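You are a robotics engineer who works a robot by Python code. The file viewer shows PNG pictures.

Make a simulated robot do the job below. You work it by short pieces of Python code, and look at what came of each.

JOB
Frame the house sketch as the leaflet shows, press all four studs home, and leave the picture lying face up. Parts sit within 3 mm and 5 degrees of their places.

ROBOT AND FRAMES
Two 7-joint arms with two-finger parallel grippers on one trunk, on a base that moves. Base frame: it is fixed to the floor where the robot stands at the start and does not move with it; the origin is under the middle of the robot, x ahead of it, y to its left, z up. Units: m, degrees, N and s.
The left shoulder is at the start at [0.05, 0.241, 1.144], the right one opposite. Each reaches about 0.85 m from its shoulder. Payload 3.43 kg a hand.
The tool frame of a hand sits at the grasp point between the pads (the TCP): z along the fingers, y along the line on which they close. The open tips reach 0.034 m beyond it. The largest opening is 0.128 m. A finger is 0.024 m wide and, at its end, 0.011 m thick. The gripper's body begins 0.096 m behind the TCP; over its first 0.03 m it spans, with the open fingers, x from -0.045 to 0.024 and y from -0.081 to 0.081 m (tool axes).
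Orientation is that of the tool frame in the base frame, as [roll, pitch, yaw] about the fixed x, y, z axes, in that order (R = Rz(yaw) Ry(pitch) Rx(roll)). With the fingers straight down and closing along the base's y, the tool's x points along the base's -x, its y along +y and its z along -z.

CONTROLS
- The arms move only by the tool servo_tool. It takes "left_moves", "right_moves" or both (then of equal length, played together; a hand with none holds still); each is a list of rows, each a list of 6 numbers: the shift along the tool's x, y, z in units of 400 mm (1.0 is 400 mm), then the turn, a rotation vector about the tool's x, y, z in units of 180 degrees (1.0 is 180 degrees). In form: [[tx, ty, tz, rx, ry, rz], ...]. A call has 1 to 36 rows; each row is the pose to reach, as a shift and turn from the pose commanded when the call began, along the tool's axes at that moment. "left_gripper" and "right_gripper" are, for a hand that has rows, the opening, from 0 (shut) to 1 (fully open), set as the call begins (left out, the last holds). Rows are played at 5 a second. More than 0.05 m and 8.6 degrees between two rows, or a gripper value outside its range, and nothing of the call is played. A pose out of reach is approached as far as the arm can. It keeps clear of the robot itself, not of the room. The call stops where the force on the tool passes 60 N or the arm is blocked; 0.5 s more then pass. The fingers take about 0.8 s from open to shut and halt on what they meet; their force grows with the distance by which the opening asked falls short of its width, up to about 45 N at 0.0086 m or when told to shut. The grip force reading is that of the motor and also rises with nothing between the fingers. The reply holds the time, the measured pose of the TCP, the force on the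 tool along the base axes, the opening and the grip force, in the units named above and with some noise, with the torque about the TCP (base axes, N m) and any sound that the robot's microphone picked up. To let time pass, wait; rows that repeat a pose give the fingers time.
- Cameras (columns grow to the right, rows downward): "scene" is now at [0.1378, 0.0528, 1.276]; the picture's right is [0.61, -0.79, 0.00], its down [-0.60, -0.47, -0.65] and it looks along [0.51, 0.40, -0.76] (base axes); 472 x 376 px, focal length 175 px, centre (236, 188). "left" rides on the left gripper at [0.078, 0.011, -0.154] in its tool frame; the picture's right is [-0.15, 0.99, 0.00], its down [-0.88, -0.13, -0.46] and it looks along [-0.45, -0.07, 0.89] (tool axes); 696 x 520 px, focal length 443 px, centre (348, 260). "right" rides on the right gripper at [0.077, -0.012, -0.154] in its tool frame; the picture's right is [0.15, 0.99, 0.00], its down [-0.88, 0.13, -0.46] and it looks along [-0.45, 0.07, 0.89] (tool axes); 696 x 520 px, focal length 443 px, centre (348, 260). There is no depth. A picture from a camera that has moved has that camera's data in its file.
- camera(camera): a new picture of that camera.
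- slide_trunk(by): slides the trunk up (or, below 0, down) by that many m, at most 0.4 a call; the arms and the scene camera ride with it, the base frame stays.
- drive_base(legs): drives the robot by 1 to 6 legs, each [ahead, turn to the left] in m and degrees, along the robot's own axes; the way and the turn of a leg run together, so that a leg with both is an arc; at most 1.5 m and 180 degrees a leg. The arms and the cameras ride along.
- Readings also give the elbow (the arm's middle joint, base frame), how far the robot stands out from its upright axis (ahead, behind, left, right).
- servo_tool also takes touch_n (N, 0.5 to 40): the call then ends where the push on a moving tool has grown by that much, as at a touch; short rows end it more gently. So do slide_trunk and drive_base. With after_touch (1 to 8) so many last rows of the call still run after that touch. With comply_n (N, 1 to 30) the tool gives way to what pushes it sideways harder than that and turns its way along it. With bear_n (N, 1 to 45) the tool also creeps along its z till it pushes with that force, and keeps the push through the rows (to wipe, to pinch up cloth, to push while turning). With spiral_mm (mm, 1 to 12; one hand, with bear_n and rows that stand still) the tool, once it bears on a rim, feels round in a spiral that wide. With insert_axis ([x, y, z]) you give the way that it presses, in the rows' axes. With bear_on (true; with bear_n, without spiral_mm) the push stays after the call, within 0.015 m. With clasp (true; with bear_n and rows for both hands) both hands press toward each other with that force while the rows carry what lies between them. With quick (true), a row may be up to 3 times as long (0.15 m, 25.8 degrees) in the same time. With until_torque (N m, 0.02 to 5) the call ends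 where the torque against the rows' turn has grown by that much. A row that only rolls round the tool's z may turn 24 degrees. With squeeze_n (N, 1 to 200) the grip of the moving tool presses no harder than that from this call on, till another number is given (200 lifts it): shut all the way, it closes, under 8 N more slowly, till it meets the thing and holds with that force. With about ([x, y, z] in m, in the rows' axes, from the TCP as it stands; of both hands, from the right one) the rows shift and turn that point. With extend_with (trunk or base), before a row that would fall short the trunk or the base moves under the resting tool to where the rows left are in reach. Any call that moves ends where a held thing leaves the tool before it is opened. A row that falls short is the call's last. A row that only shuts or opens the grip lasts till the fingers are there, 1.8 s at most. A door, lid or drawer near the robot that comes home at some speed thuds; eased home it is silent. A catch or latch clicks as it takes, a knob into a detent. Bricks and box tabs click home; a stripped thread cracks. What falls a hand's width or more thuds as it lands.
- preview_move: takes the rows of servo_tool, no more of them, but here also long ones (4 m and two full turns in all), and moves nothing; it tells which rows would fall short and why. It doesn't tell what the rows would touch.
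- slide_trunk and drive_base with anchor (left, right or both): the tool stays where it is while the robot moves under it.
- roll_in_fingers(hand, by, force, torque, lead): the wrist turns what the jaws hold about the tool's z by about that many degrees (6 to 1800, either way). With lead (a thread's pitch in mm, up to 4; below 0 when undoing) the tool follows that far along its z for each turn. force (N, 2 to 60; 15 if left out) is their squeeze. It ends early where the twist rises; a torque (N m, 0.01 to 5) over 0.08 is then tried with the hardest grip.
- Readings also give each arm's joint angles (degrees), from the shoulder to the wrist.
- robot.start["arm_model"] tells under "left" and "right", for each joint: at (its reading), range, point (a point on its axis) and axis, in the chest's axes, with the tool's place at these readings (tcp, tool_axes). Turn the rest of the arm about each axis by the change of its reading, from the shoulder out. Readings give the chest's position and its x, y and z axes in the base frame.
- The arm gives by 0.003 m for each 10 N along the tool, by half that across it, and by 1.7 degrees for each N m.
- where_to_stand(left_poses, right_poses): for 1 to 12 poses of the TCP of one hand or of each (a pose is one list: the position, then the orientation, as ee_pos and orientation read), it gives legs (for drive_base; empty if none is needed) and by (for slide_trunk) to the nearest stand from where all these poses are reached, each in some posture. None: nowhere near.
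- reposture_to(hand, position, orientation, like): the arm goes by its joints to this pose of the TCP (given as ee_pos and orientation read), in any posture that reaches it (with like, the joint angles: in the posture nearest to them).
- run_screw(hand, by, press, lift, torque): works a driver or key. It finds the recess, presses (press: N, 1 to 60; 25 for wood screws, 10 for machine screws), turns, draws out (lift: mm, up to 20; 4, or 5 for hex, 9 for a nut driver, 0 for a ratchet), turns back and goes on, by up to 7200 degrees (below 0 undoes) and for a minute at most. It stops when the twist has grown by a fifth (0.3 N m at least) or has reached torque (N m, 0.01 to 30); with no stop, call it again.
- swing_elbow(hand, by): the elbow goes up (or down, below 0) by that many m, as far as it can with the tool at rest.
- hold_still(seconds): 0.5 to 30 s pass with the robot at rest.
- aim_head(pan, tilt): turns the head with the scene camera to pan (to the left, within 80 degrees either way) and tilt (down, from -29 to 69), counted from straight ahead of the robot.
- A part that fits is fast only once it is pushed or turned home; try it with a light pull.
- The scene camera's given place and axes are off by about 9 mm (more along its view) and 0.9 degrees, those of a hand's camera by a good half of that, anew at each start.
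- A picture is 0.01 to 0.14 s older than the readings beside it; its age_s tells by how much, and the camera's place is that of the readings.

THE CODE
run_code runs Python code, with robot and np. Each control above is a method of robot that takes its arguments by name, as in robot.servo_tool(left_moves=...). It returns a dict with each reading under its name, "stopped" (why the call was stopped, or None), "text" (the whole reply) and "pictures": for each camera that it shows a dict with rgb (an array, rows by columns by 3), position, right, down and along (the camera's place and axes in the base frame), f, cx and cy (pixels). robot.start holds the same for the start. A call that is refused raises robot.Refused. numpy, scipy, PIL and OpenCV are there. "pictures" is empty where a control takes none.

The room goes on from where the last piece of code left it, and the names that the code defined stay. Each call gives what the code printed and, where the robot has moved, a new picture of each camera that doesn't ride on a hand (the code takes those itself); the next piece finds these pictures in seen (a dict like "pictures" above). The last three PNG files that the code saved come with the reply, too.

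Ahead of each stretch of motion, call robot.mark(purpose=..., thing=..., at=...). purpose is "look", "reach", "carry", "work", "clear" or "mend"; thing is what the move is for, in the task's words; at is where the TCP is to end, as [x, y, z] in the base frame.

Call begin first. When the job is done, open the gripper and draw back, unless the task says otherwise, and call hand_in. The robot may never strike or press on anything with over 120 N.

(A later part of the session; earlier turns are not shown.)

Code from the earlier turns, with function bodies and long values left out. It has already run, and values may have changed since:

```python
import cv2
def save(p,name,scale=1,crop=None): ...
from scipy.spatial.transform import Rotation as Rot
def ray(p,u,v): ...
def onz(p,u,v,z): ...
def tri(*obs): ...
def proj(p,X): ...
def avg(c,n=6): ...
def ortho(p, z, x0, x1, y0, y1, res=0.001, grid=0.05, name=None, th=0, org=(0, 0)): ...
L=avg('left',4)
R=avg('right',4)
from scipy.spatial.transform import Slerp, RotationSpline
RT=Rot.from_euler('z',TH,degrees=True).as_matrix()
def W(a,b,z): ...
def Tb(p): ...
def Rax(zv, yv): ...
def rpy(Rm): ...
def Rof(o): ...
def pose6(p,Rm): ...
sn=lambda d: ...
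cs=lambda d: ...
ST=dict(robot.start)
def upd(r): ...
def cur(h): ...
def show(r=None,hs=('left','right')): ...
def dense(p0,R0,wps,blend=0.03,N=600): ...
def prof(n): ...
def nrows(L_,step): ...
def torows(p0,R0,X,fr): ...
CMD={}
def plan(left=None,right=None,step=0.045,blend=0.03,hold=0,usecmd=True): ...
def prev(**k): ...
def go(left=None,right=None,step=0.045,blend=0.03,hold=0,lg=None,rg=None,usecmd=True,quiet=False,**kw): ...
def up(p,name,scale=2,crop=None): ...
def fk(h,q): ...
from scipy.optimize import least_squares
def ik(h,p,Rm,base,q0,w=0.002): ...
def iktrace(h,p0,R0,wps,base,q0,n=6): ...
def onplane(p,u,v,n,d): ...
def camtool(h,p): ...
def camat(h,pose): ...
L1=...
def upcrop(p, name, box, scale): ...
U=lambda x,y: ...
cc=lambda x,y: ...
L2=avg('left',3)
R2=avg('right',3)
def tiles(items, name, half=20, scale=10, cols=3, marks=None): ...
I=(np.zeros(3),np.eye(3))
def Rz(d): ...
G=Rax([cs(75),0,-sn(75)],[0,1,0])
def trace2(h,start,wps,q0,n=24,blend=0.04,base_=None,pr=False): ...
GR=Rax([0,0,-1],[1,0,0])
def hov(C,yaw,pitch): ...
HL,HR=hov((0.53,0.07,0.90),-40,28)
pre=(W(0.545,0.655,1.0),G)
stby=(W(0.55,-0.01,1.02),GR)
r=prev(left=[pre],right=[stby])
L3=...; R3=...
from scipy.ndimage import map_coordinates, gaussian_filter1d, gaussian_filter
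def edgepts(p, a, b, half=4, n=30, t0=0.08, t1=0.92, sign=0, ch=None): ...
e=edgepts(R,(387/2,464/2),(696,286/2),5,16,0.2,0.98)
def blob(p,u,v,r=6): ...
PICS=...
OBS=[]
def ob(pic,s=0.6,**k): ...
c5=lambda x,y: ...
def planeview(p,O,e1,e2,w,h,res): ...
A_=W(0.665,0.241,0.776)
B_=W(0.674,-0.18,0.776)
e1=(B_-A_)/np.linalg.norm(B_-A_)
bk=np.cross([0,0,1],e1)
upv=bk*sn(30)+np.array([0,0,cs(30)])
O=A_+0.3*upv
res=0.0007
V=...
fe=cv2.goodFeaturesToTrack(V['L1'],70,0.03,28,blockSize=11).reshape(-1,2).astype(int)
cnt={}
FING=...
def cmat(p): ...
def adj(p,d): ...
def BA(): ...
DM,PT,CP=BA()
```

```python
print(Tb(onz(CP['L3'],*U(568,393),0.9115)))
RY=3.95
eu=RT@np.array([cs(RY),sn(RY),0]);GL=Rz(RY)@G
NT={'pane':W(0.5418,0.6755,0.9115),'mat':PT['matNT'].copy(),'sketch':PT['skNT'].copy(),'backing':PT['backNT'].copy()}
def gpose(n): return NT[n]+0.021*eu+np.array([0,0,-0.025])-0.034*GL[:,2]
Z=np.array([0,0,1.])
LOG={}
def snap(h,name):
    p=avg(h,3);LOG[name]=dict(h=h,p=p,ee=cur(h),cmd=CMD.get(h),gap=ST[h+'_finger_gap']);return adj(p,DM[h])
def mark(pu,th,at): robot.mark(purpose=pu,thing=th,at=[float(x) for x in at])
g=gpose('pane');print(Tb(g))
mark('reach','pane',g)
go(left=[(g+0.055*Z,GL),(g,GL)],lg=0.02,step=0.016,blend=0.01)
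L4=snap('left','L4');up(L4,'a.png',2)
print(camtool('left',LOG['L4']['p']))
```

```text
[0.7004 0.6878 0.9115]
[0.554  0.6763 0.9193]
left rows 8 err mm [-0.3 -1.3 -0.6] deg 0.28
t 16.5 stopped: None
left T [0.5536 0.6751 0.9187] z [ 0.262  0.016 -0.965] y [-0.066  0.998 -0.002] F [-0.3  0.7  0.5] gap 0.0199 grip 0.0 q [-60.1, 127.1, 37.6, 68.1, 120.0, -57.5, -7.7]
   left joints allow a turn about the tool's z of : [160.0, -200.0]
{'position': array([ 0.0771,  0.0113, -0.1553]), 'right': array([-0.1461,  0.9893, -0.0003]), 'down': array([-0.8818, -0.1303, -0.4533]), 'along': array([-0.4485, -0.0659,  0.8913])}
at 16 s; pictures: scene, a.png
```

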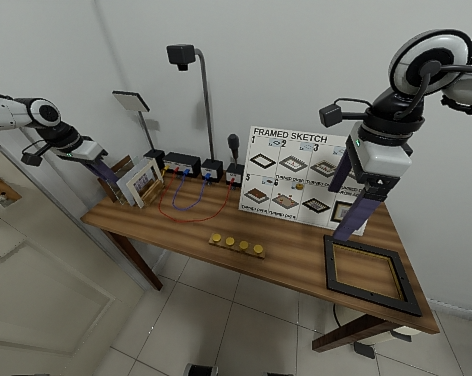

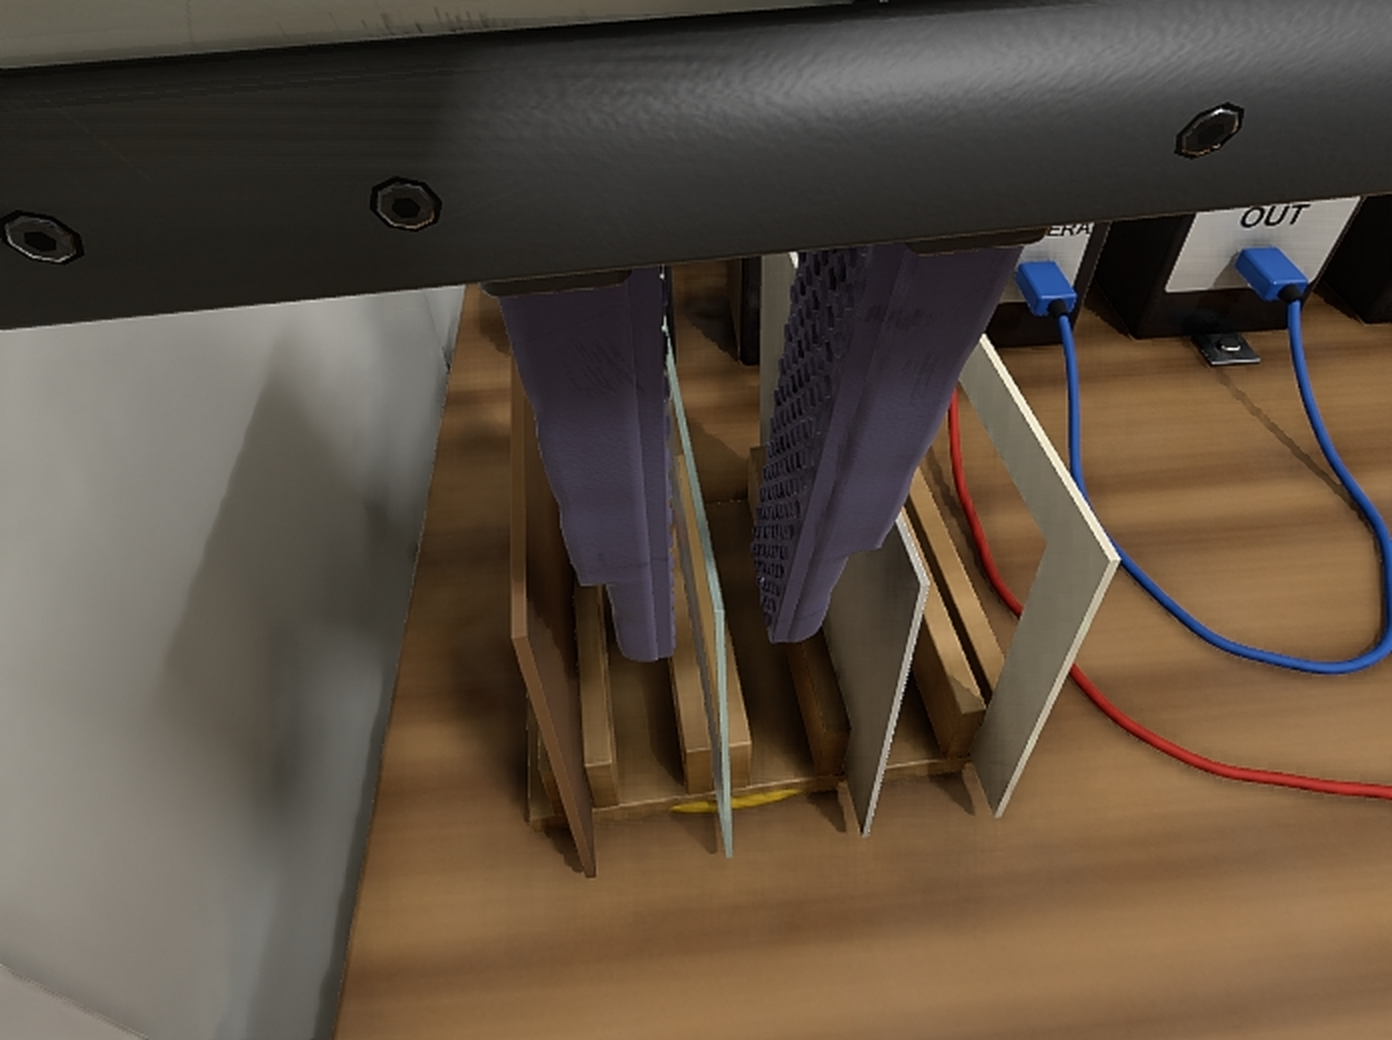

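```python
def grip(h,gap,n=1,**kw):
    r=upd(robot.servo_tool(**{h+'_moves':[[0]*6]*n,h+'_gripper':float(gap/0.128)},**kw));show(r,[h]);return r
grip('left',0,squeeze_n=30)
PL,PW=0.159,0.119
def cornersL(n):
    g=gpose(n);return np.array([GL.T@(NT[n]+u*eu-v*Z-g) for u,v in[(0,0),(PL,0),(PL,PW),(0,PW)]])
cl=cornersL('pane');print(cl,cl.mean(0))
path=[(g+0.16*Z,GL),(W(0.52,0.50,1.07),Slerp([0,1],Rot.from_matrix([GL,HL[1]]))(0.35).as_matrix()),HL]
X,L_=dense(g,GL,path,0.03)
for x in X[::40].tolist()+[X[-1]]:
    Rm=Rot.from_quat(x[3:]).as_matrix();print(Tb(x[:3]).round(2),[Tb(x[:3]+Rm@c).round(2).tolist() for c in cl])
r=prev(left=path)
```

```text
t 17.5 stopped: None
left T [0.5534 0.6758 0.9195] z [ 0.262  0.016 -0.965] y [-0.066  0.998 -0.002] F [ 0.5 -1.1  0.9] gap 0.001 grip 45.0 q [-60.0, 127.1, 37.7, 68.0, 120.0, -57.6, -7.7]
   left_mean force : [0.03, 0.07, 0.08]
   right_mean force : [0.19, 0.14, 0.21]
   left joints allow a turn about the tool's z of : [160.0, -200.0]
[[ 0.0138 -0.      0.0044]
 [-0.1398 -0.      0.0456]
 [-0.109  -0.      0.1605]
 [ 0.0446 -0.      0.1194]] [-0.0476 -0.      0.0825]
[0.55 0.68 0.92] [[0.54, 0.68, 0.91], [0.7, 0.69, 0.91], [0.7, 0.69, 0.79], [0.54, 0.68, 0.79]]
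[0.55 0.68 0.99] [[0.54, 0.68, 0.98], [0.7, 0.69, 0.98], [0.7, 0.69, 0.86], [0.54, 0.68, 0.86]]
[0.55 0.68 1.05] [[0.54, 0.68, 1.05], [0.7, 0.69, 1.05], [0.7, 0.69, 0.93], [0.54, 0.68, 0.93]]
[0.55 0.65 1.08] [[0.54, 0.65, 1.07], [0.7, 0.65, 1.08], [0.7, 0.65, 0.96], [0.54, 0.66, 0.95]]
[0.54 0.61 1.08] [[0.53, 0.61, 1.07], [0.68, 0.58, 1.09], [0.7, 0.59, 0.97], [0.55, 0.62, 0.95]]
[0.53 0.57 1.07] [[0.52, 0.58, 1.06], [0.67, 0.52, 1.1], [0.7, 0.53, 0.98], [0.56, 0.59, 0.95]]
[0.53 0.53 1.07] [[0.52, 0.54, 1.06], [0.65, 0.45, 1.1], [0.69, 0.46, 0.99], [0.56, 0.55, 0.95]]
[0.52 0.49 1.07] [[0.52, 0.5, 1.06], [0.62, 0.39, 1.1], [0.68, 0.4, 1.0], [0.57, 0.51, 0.95]]
[0.52 0.45 1.05] [[0.52, 0.46, 1.04], [0.6, 0.33, 1.09], [0.67, 0.34, 0.99], [0.59, 0.46, 0.94]]
[0.52 0.41 1.04] [[0.52, 0.42, 1.03], [0.58, 0.28, 1.07], [0.65, 0.27, 0.98], [0.6, 0.42, 0.93]]
[0.52 0.37 1.02] [[0.52, 0.38, 1.01], [0.55, 0.23, 1.05], [0.63, 0.22, 0.97], [0.61, 0.37, 0.93]]
[0.52 0.32 1.  ] [[0.53, 0.33, 1.0], [0.52, 0.18, 1.03], [0.61, 0.16, 0.95], [0.62, 0.31, 0.92]]
[0.52 0.28 0.99] [[0.53, 0.29, 0.98], [0.5, 0.14, 1.01], [0.59, 0.11, 0.94], [0.62, 0.26, 0.91]]
[0.52 0.24 0.97] [[0.53, 0.25, 0.97], [0.47, 0.1, 0.98], [0.56, 0.06, 0.91], [0.62, 0.21, 0.9]]
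[0.52 0.2  0.96] [[0.54, 0.21, 0.95], [0.45, 0.07, 0.95], [0.54, 0.02, 0.89], [0.62, 0.15, 0.89]]
[0.52 0.16 0.94] [[0.54, 0.16, 0.94], [0.43, 0.05, 0.92], [0.52, -0.02, 0.87], [0.62, 0.1, 0.88]]
{'left_moves': 25}
every row is in reach
at 18 s; pictures: scene
```

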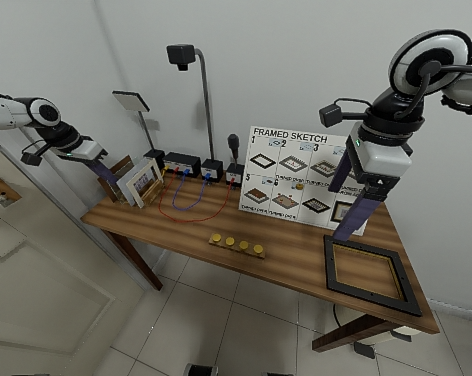

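```python
nH=HL[1][:,1]
Cc=HL[0]+HL[1]@cl.mean(0);print(Tb(Cc),Tb(nH))
preR=(Cc+nH*0.10,HR[1])
def go2(left,right,delay,step=0.04,lg=None,rg=None,blend=0.03,**kw):
    # right hand moves only during the last rows
    a=plan(left=left,step=step,blend=blend);b=plan(right=right,step=step*0.8,blend=blend)
    n=len(a['left_moves']);m=len(b['right_moves'])
    if m>n: a['left_moves']+=[a['left_moves'][-1]]*(m-n);n=m
    a['right_moves']=([[0.0]*6]*(n-m)+b['right_moves']) if delay else (b['right_moves']+[b['right_moves'][-1]]*(n-m))
    if lg is not None: a['left_gripper']=min(1.0,lg/0.128)
    if rg is not None: a['right_gripper']=min(1.0,rg/0.128)
    r=upd(robot.servo_tool(**a,**kw))
    for h,w in(('left',left),('right',right)):
        p,Rm=cur(h);e=np.linalg.norm(p-w[-1][0]);ea=np.degrees(Rot.from_matrix(Rm.T@w[-1][1]).magnitude());print(h,n,'err',(Tb(p-w[-1][0])*1000).round(1),round(ea,2))
        if r['stopped'] is None and e<0.006 and ea<2: CMD[h]=(np.array(w[-1][0]),w[-1][1])
        else: CMD.pop(h,None)
    show(r);return r
mark('carry','pane',HL[0])
go2(path,[preR],True)
L5=snap('left','L5');R5=snap('right','R5');up(L5,'a.png',2);up(R5,'b.png',2)
```

```text
[0.5259 0.0716 0.902 ] [ 0.2693 -0.3846  0.8829]
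left 27 err [-2. -2.  0.] 0.17
right 27 err [ 1.5  1.9 -0.7] 0.43
t 23.4 stopped: None
left T [0.5211 0.1566 0.9407] z [ 0.508 -0.721 -0.471] y [ 0.27  -0.386  0.882] F [ 0.1  0.4 -0.9] gap 0.0009 grip 45.2 q [-66.2, 146.1, 43.0, 123.8, -36.8, -15.2, 43.6]
right T [0.5543 0.035  0.9895] z [-0.272  0.378 -0.885] y [ 0.703 -0.55  -0.451] F [-1.   0.5 -0.5] gap 0.1279 grip 0.0 q [100.8, 49.5, -94.4, 98.4, -57.3, 80.6, 10.3]
   left joints allow a turn about the tool's z of : [220.0, -130.0]
   right joints allow a turn about the tool's z of : [180.0, -190.0]
at 23 s; pictures: scene, a.png, b.png
```

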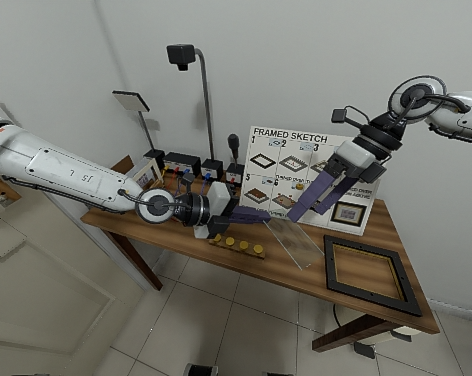

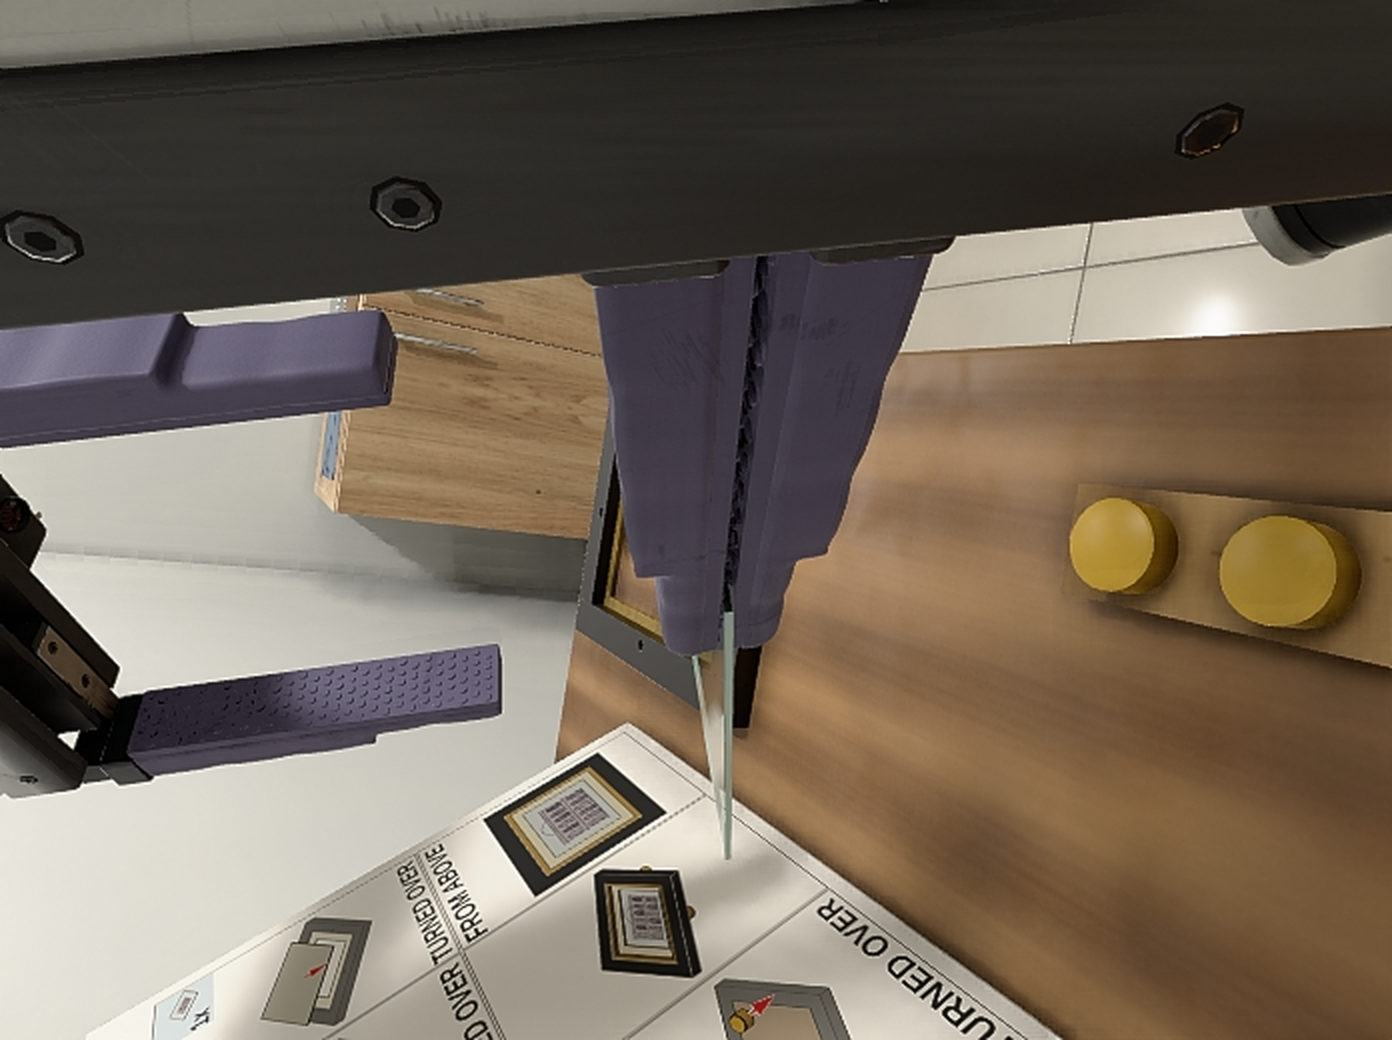

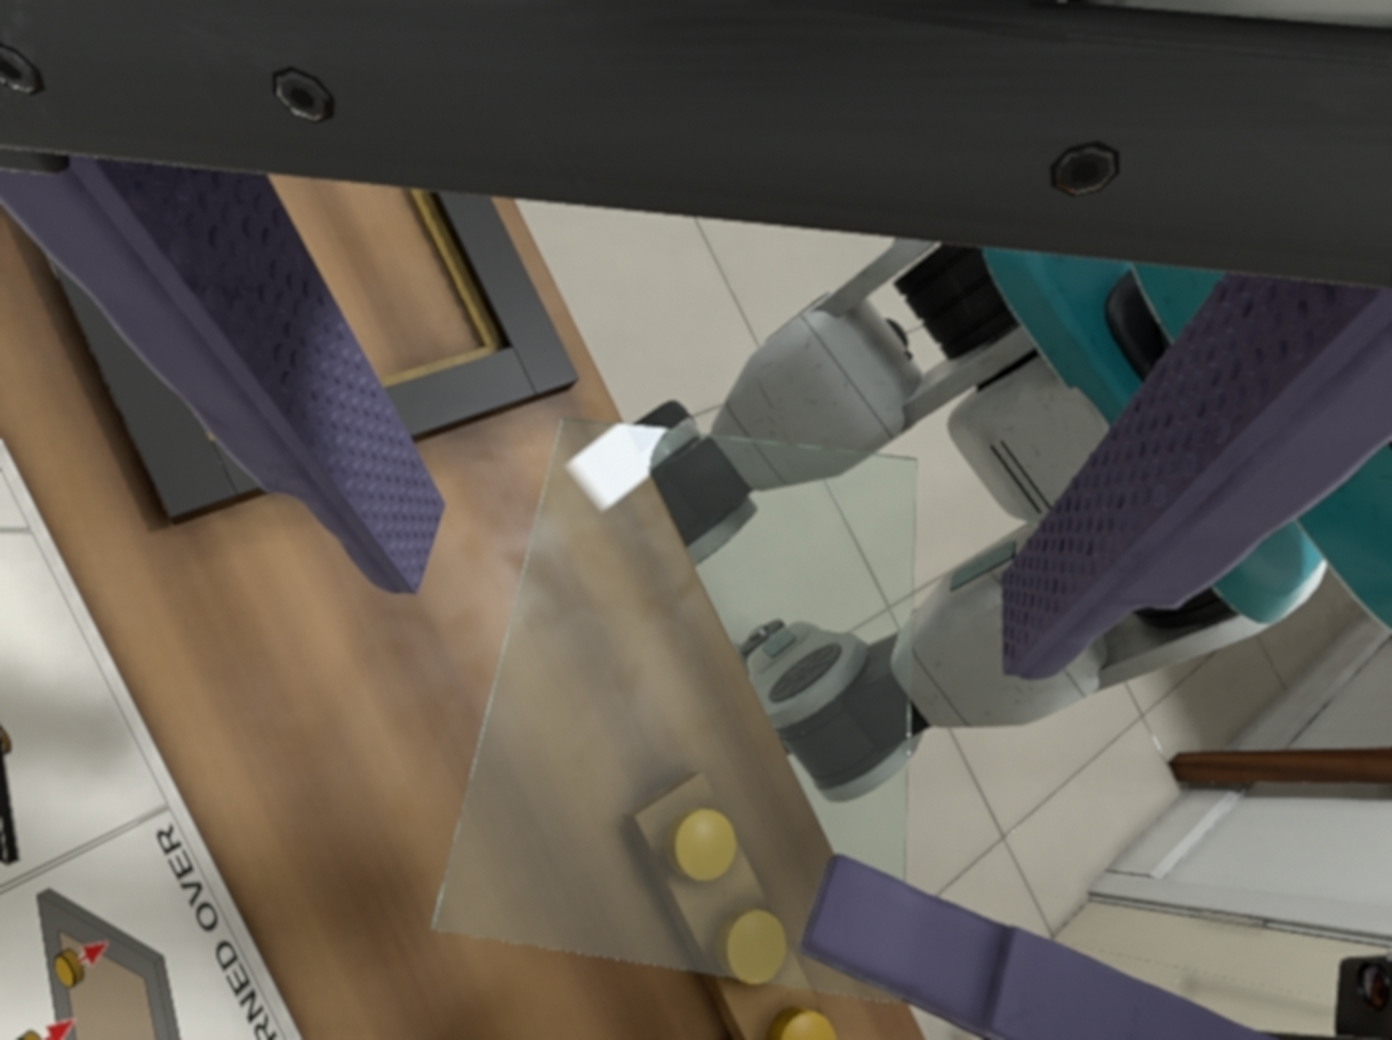

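```python
for k in('L4','L5','R5'): PICS[k]=(LOG[k]['p'],LOG[k]['h'],1)
ob('L4',backNT=U(520,638),skNT=U(926,585),matNT=U(1115,562),paneNT=U(719,612),backNB=U(592,877),paneNB=U(729,857),matNB=U(999,817),skNB=U(865,836));ob('L3',skNB=U(774,900))
ob('L5',0.5,hF=blob(L5,*U(640,645),5),lfR=U(627,724),iFR=U(593,602),oFR=U(578,629))
ob('L5',1.0,s1=U(1112,545),s2=U(1278,571));ob('R5',1.0,s1=U(705,845),s2=U(755,947))
ob('R5',iNL=U(511,346),oNL=U(577,378),oFL=U(169,517))
ob('L5',pFL=U(727,859),pNL=U(728,613));ob('R5',0.8,pFL=U(432,929),pNL=U(904,1003))
DM,PT,CP=BA()
for n in PT:
    if not n[2:].isdigit(): print(n,Tb(PT[n]))
CRt=adj(camat('right',I),DM['right']);CLt=adj(camat('left',I),DM['left'])
def rect(x,l,w): # pose in tool frame: centre xyz, rotvec
    Rm=Rot.from_rotvec(x[3:6]).as_matrix();return [x[:3]+Rm@[sx*l/2,sy*w/2,0] for sx,sy in[(-1,1),(-1,-1),(1,-1),(1,1)]]
uv=np.array([U(561,419),U(918,459),U(904,1003),U(432,929)])
for l,w in[(0.16,0.12),(0.159,0.119),(0.158,0.118)]:
    s=least_squares(lambda x:(np.array([proj(CRt,c) for c in rect(x,l,w)])-uv).ravel(),[0,0,0.1,0,0,0]);print(l,w,s.x[:3]*1000,np.degrees(s.x[3:]),s.fun.round(1))
t,Rm=cur('right');print('stereo',Rm.T@(PT['pFL']-t),Rm.T@(PT['pNL']-t))
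print([ (np.array([696,520])-proj(CP['L5'],t+Rm@[sx*0.0117,0.065,0.033]))*2 for sx in(-1,1)])
```

```text
rms 0.3961817824033263 []
fing [-0.5  0.2 -0.5 -0.   0.2  0.3 -0.8 -0.1  1.1 -0.1  0.6  0.   0.4  0.1
 -0.  -0.9  0.6  0.   0.1  0.7 -0.5 -0.1]
left [ 6.2766  2.0745  4.8312 -2.1917 -7.5601 -9.0954] [0.4146 0.6142 0.9863 2.2909 1.8792 1.3866]
right [ 2.3132 -2.4462  1.8227 -5.9199  5.1476  5.4921] [0.5018 0.6502 0.9942 2.034  2.1329 1.4903]
base [-0.432  -0.676   0.5021] fing [-0.7523 -0.3374  0.9845] [1.0437 0.1158 0.2972]
[[-0.2 -0.3  0.4  0.3 -0.5  0.1]
 [-0.1 -0.7  0.1  0.5  0.1 -0.1]
 [-0.6 -0.7  0.2  0.6 -0.6 -0.6]
 [-0.2  0.9  0.3 -1.2 -0.5  0.6]
 [ 0.   0.4 -0.6 -1.2 -0.5 -0.6]
 [ 0.7  0.4 -0.5 -0.9  2.2 -1. ]
 [-0.5  0.8 -0.4  0.  -0.7  0.4]
 [ 0.4 -0.1 -0.7  0.3  0.4 -0.9]
 [-0.5 -0.7  0.6  0.4 -0.7 -0.2]
 [-0.4 -0.5  0.3  0.8 -0.7  0.4]]
hN [ 0.4824 -0.1572  0.7939]
hL [ 0.5501 -0.0693  0.794 ]
hF [ 0.6177 -0.1568  0.7943]
hR [ 0.5505 -0.2449  0.7942]
iNR [ 0.49   -0.237   0.7935]
iNL [ 0.4898 -0.0765  0.7941]
iFL [ 0.6094 -0.0765  0.7943]
iFR [ 0.6103 -0.2372  0.7941]
oNR [ 0.4677 -0.2584  0.795 ]
oNL [ 0.4676 -0.0549  0.7926]
oFL [ 0.6323 -0.0541  0.7933]
oFR [ 0.6329 -0.2596  0.7932]
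lfR [ 0.6705 -0.1747  0.7854]
tc [ 0.4503 -0.2924  0.7803]
lfL [0.6588 0.2464 0.7851]
matNB [0.5472 0.5944 0.7911]
backNT [0.539  0.7144 0.9111]
paneNT [0.542  0.6771 0.9108]
skNT [0.5448 0.6369 0.9109]
matNT [0.5474 0.5986 0.9103]
matFT [0.7069 0.6093 0.9113]
backNB [0.5399 0.7146 0.7902]
paneNB [0.5425 0.6747 0.7901]
s4 [0.5103 0.2728 0.8046]
s3 [0.5109 0.2288 0.8045]
s2 [0.5117 0.1846 0.8035]
s1 [0.5125 0.1405 0.8041]
skNB [0.545  0.6345 0.7907]
pFL [0.6194 0.0943 0.8835]
pNL [0.5349 0.1598 0.9378]
0.16 0.12 [-3.0375  1.3848 99.391 ] [ 0.0167  1.0583 -0.4755] [-0.7  0.1  0.5  0.2  0.  -0.   0.1 -0.3]
0.159 0.119 [-2.5031  1.2941 97.5126] [ 0.      1.2094 -0.4799] [-0.8  0.2  0.6  0.3  0.  -0.   0.1 -0.3]
0.158 0.118 [-1.9686  1.2035 95.633 ] [-0.0165  1.3631 -0.4843] [-1.   0.2  0.8  0.3  0.  -0.1  0.1 -0.3]
stereo [0.0746 0.061  0.0985] [ 0.0742 -0.0589  0.0982]
[array([500.9248, 650.2609]), array([501.0522, 708.4574])]
at 23 s; pictures: none, as the robot has not moved
```

```python
def rel(h,d,rv=(0,0,0)):
    p,Rm=CMD[h] if h in CMD else cur(h);return (p+Rm@np.array(d,float),Rm@Rot.from_rotvec(np.radians(rv)).as_matrix())
tg=rel('right',[-0.0035,0.0013,0.0987-0.030],[0,0.3,-0.48])
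mark('reach','pane',tg[0])
go(right=[tg],step=0.02)
L6=snap('left','L6');R6=snap('right','R6');upcrop(L6,'a.png',(450,250,950,900),4);up(R6,'b.png',2)
```

```text
right rows 6 err mm [-0.5 -2.3  1.5] deg 0.18
t 25.1 stopped: None
right T [0.5324 0.054  0.9301] z [-0.268  0.39  -0.881] y [ 0.705 -0.545 -0.455] F [-0.2 -0.2  0.1] gap 0.1279 grip 0.1 q [94.6, 48.4, -96.8, 103.5, -63.2, 71.4, 12.7]
   right joints allow a turn about the tool's z of : [180.0, -190.0]
at 25 s; pictures: scene, a.png, b.png
```

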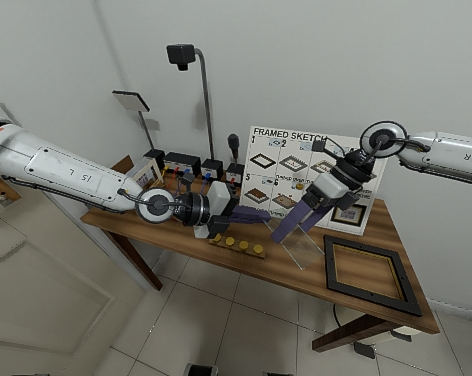

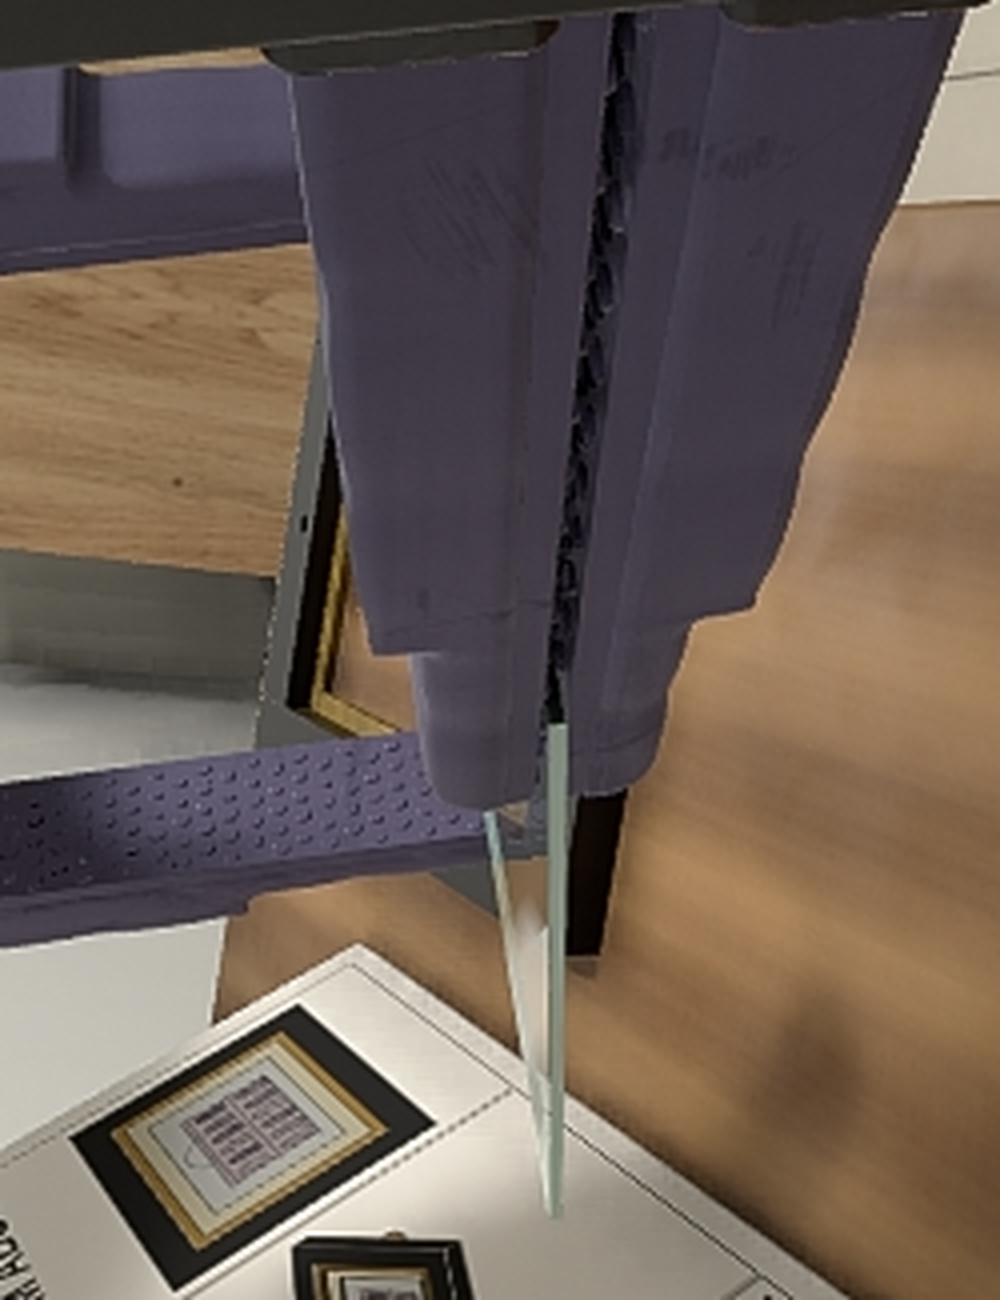

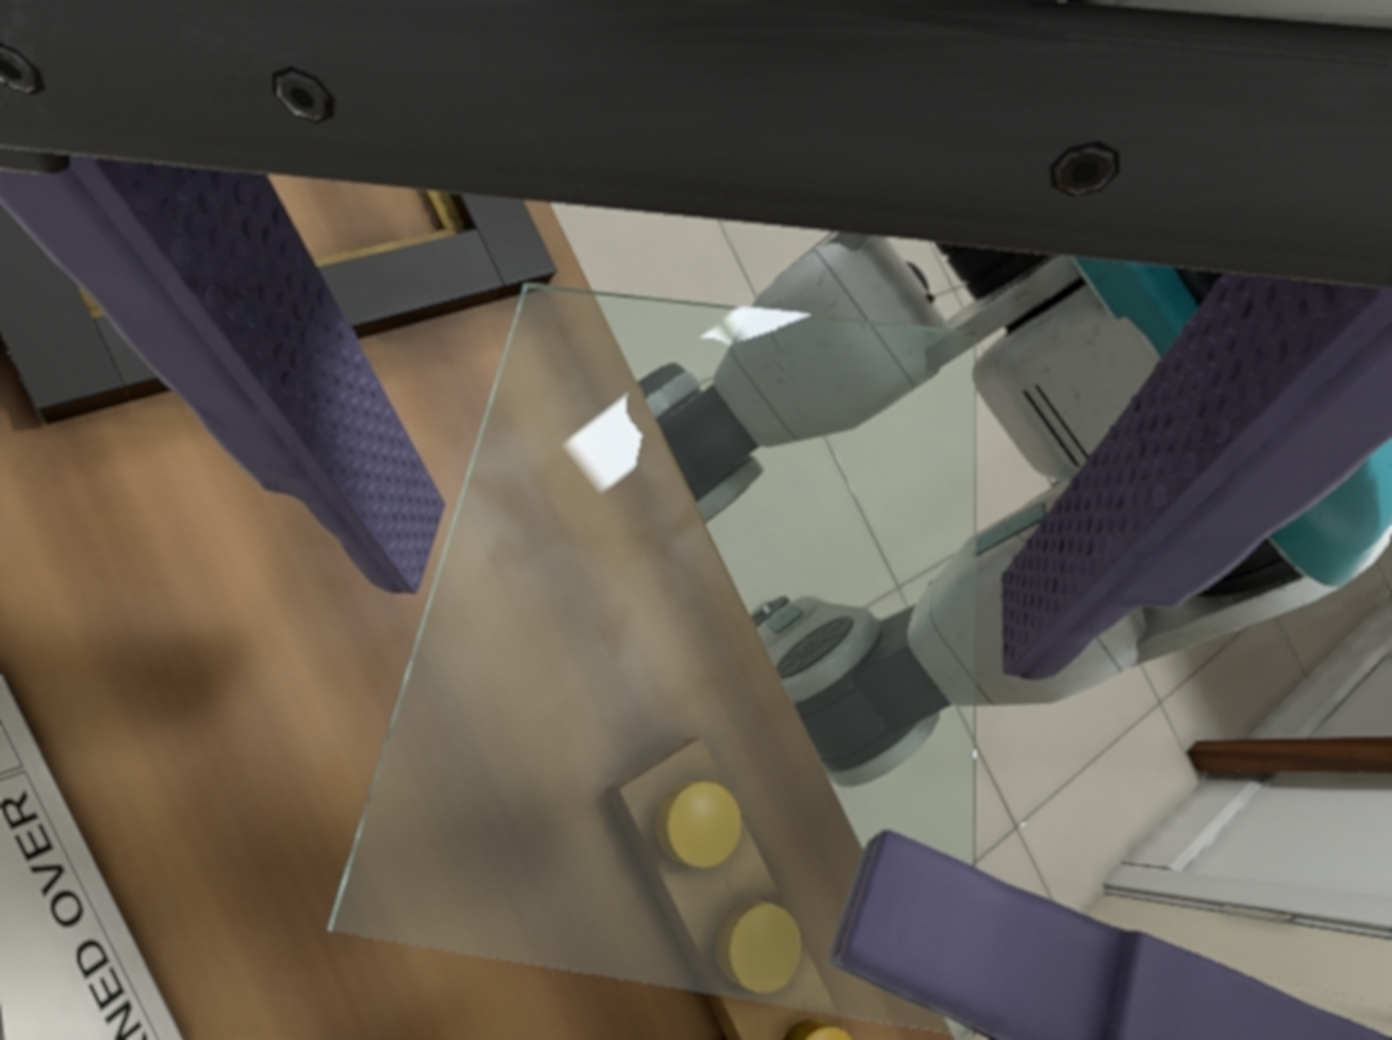

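```python
def fitrect(uv,l,w,z0=0.03):
    s=least_squares(lambda x:(np.array([proj(CRt,c) for c in rect(x,l,w)])-np.array(uv)).ravel(),[0,0,z0,0,0,0]);print(l,w,(s.x[:3]*1000).round(1),np.degrees(s.x[3:]).round(2),s.fun.round(1));return s.x
for l,w in[(0.16,0.12),(0.159,0.119)]: fitrect([U(524,285),U(977,332),U(974,1037),U(331,930)],l,w)
tiles([(L6,*U(695,650)),(L5,*U(495,680)),(L6,*U(590,690)),(L5,*U(390,720))],'a.png',35,9,2)
```

```text
0.16 0.12 [ 0.7  1.3 31.9] [ 0.29 -0.46 -0.09] [-0.7  0.1  0.4  0.2  0.1  0.1  0.1 -0.3]
0.159 0.119 [ 1.1  1.2 30.6] [ 0.27 -0.35 -0.1 ] [-0.9  0.2  0.6  0.3  0.1  0.   0.1 -0.4]
at 25 s; pictures: a.png
```

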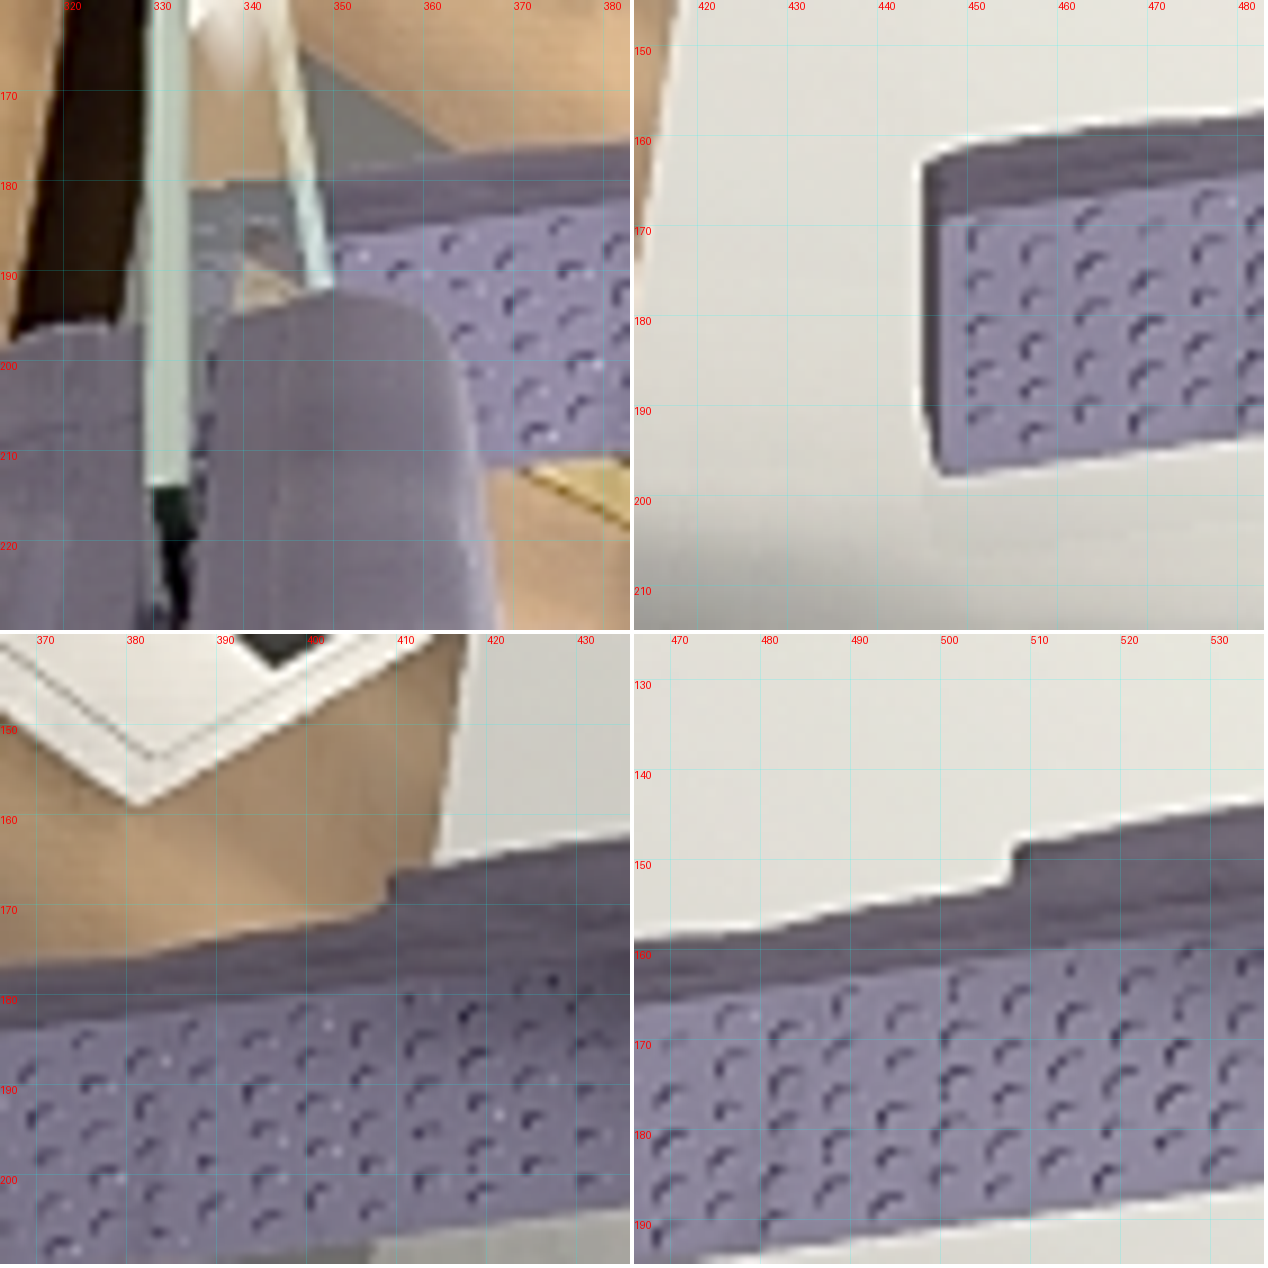

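```python
tg=rel('right',[0.0005,0.0012,0.004],[0,0,-0.05])
go(right=[tg],step=0.02)
L7=snap('left','L7');R7=snap('right','R7')
tiles([(L7,*U(695,650)),(L7,*U(600,690))],'a.png',35,9,2);up(R7,'b.png',2)
```

```text
right rows 1 err mm [-0.2  0.5  2. ] deg 0.32
t 25.7 stopped: None
right T [0.5328 0.058  0.9266] z [-0.271  0.389 -0.881] y [ 0.705 -0.543 -0.456] F [0.3 0.5 0.4] gap 0.1279 grip 0.1 q [94.1, 48.2, -97.0, 103.5, -63.6, 70.9, 12.7]
   right joints allow a turn about the tool's z of : [180.0, -190.0]
at 26 s; pictures: scene, a.png, b.png
```

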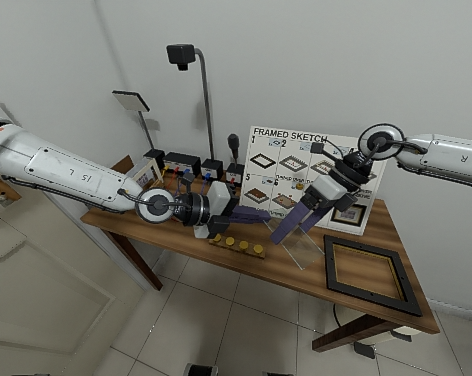

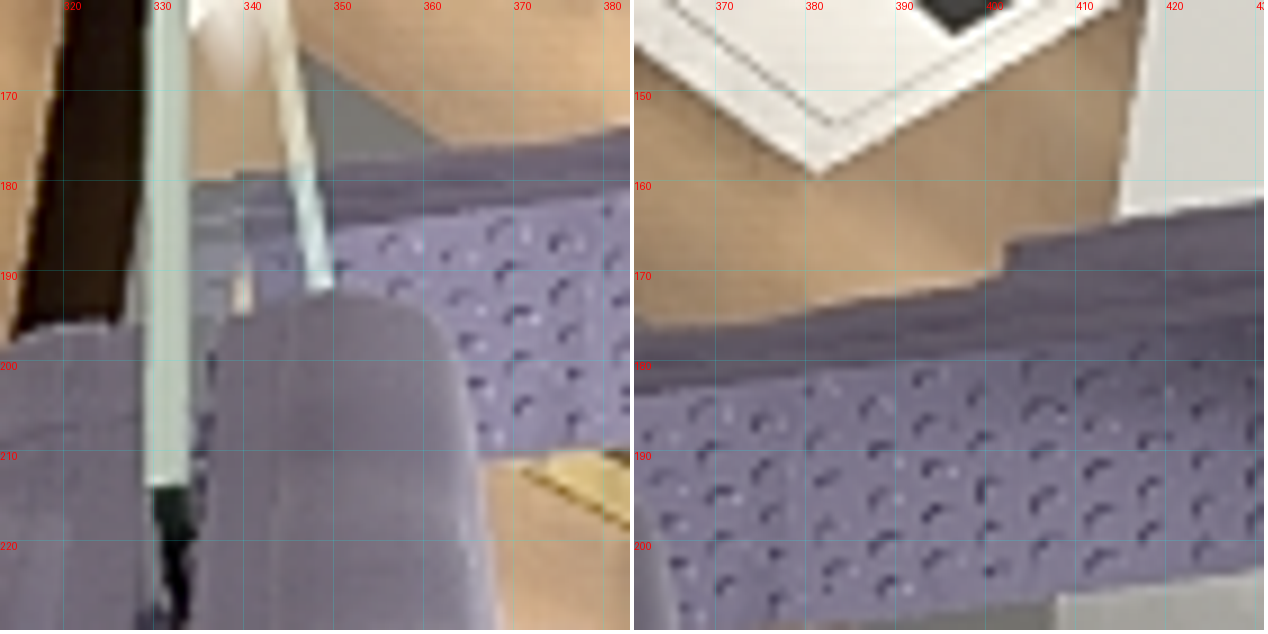

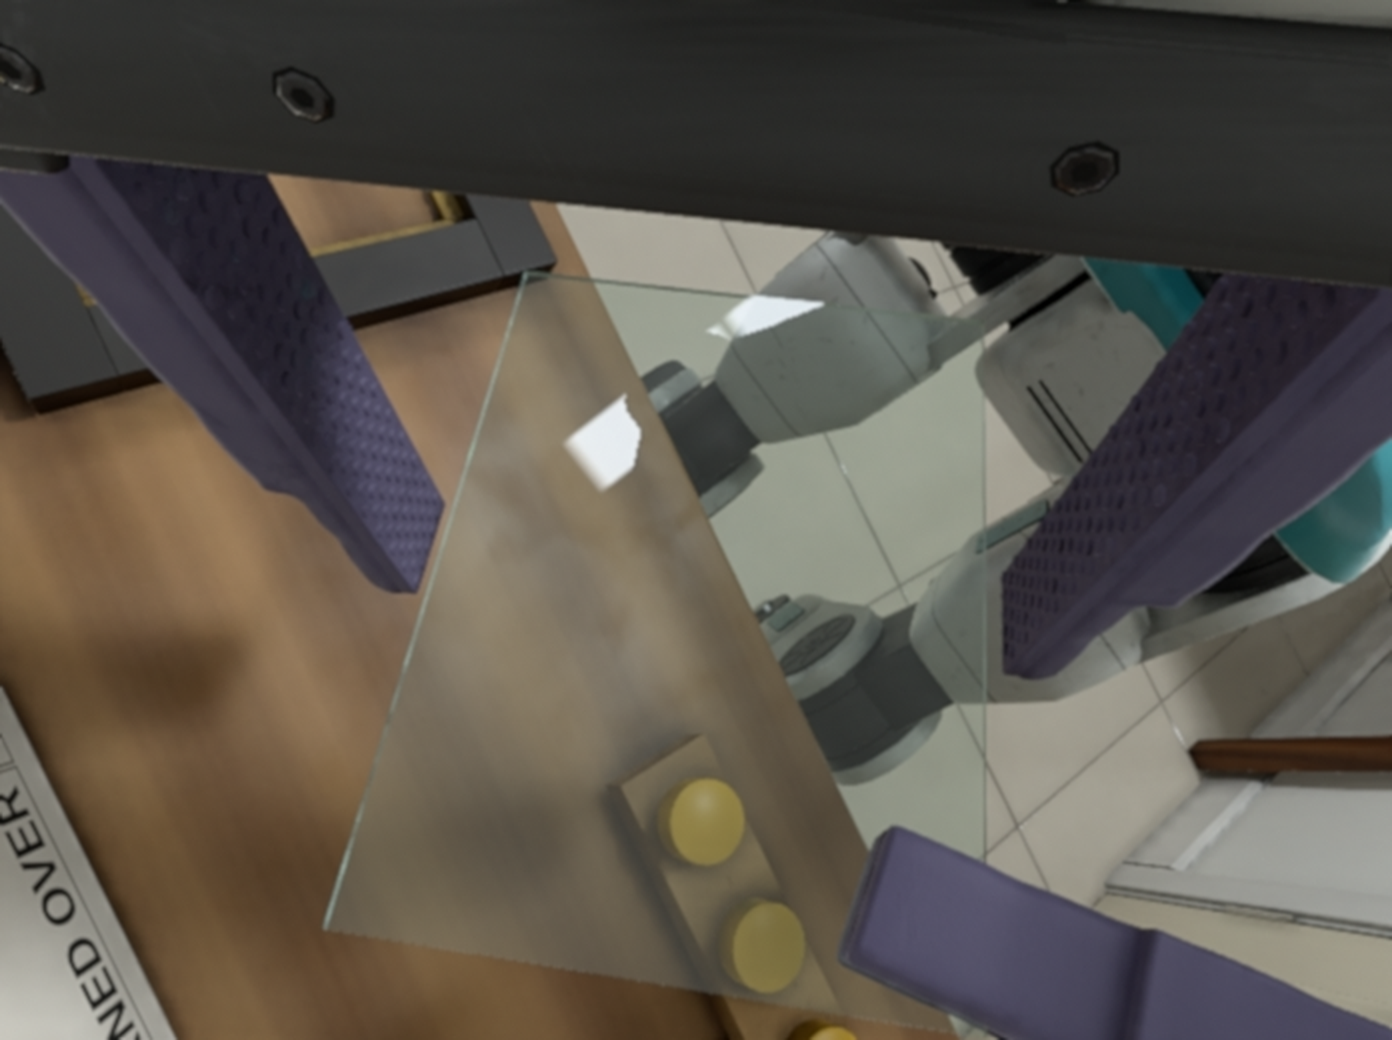

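```python
fitrect([U(523,272),U(985,321),U(985,1037),U(326,930)],0.16,0.12)
HRg=CMD['right']
grip('right',0,squeeze_n=20)
L8=snap('left','L8');R8=snap('right','R8')
tiles([(L8,*U(695,650))],'a.png',35,9,2);up(R8,'b.png',2)
```

```text
0.16 0.12 [ 0.5  0.5 27.5] [-0.14 -0.62 -0.19] [-0.7  0.2  0.8  0.3 -0.  -0.3 -0.1 -0.1]
t 27.0 stopped: None
right T [0.5329 0.0576 0.9269] z [-0.268  0.385 -0.883] y [ 0.706 -0.546 -0.452] F [ 0.9 -1.2  0. ] gap 0.1192 grip 17.1 q [94.2, 48.2, -97.0, 103.5, -63.7, 71.0, 12.9]
   left_mean force : [-0.19, 0.21, -0.21]
   right_mean force : [0.24, -0.07, 0.19]
   right joints allow a turn about the tool's z of : [180.0, -190.0]
at 27 s; pictures: scene, a.png, b.png
```

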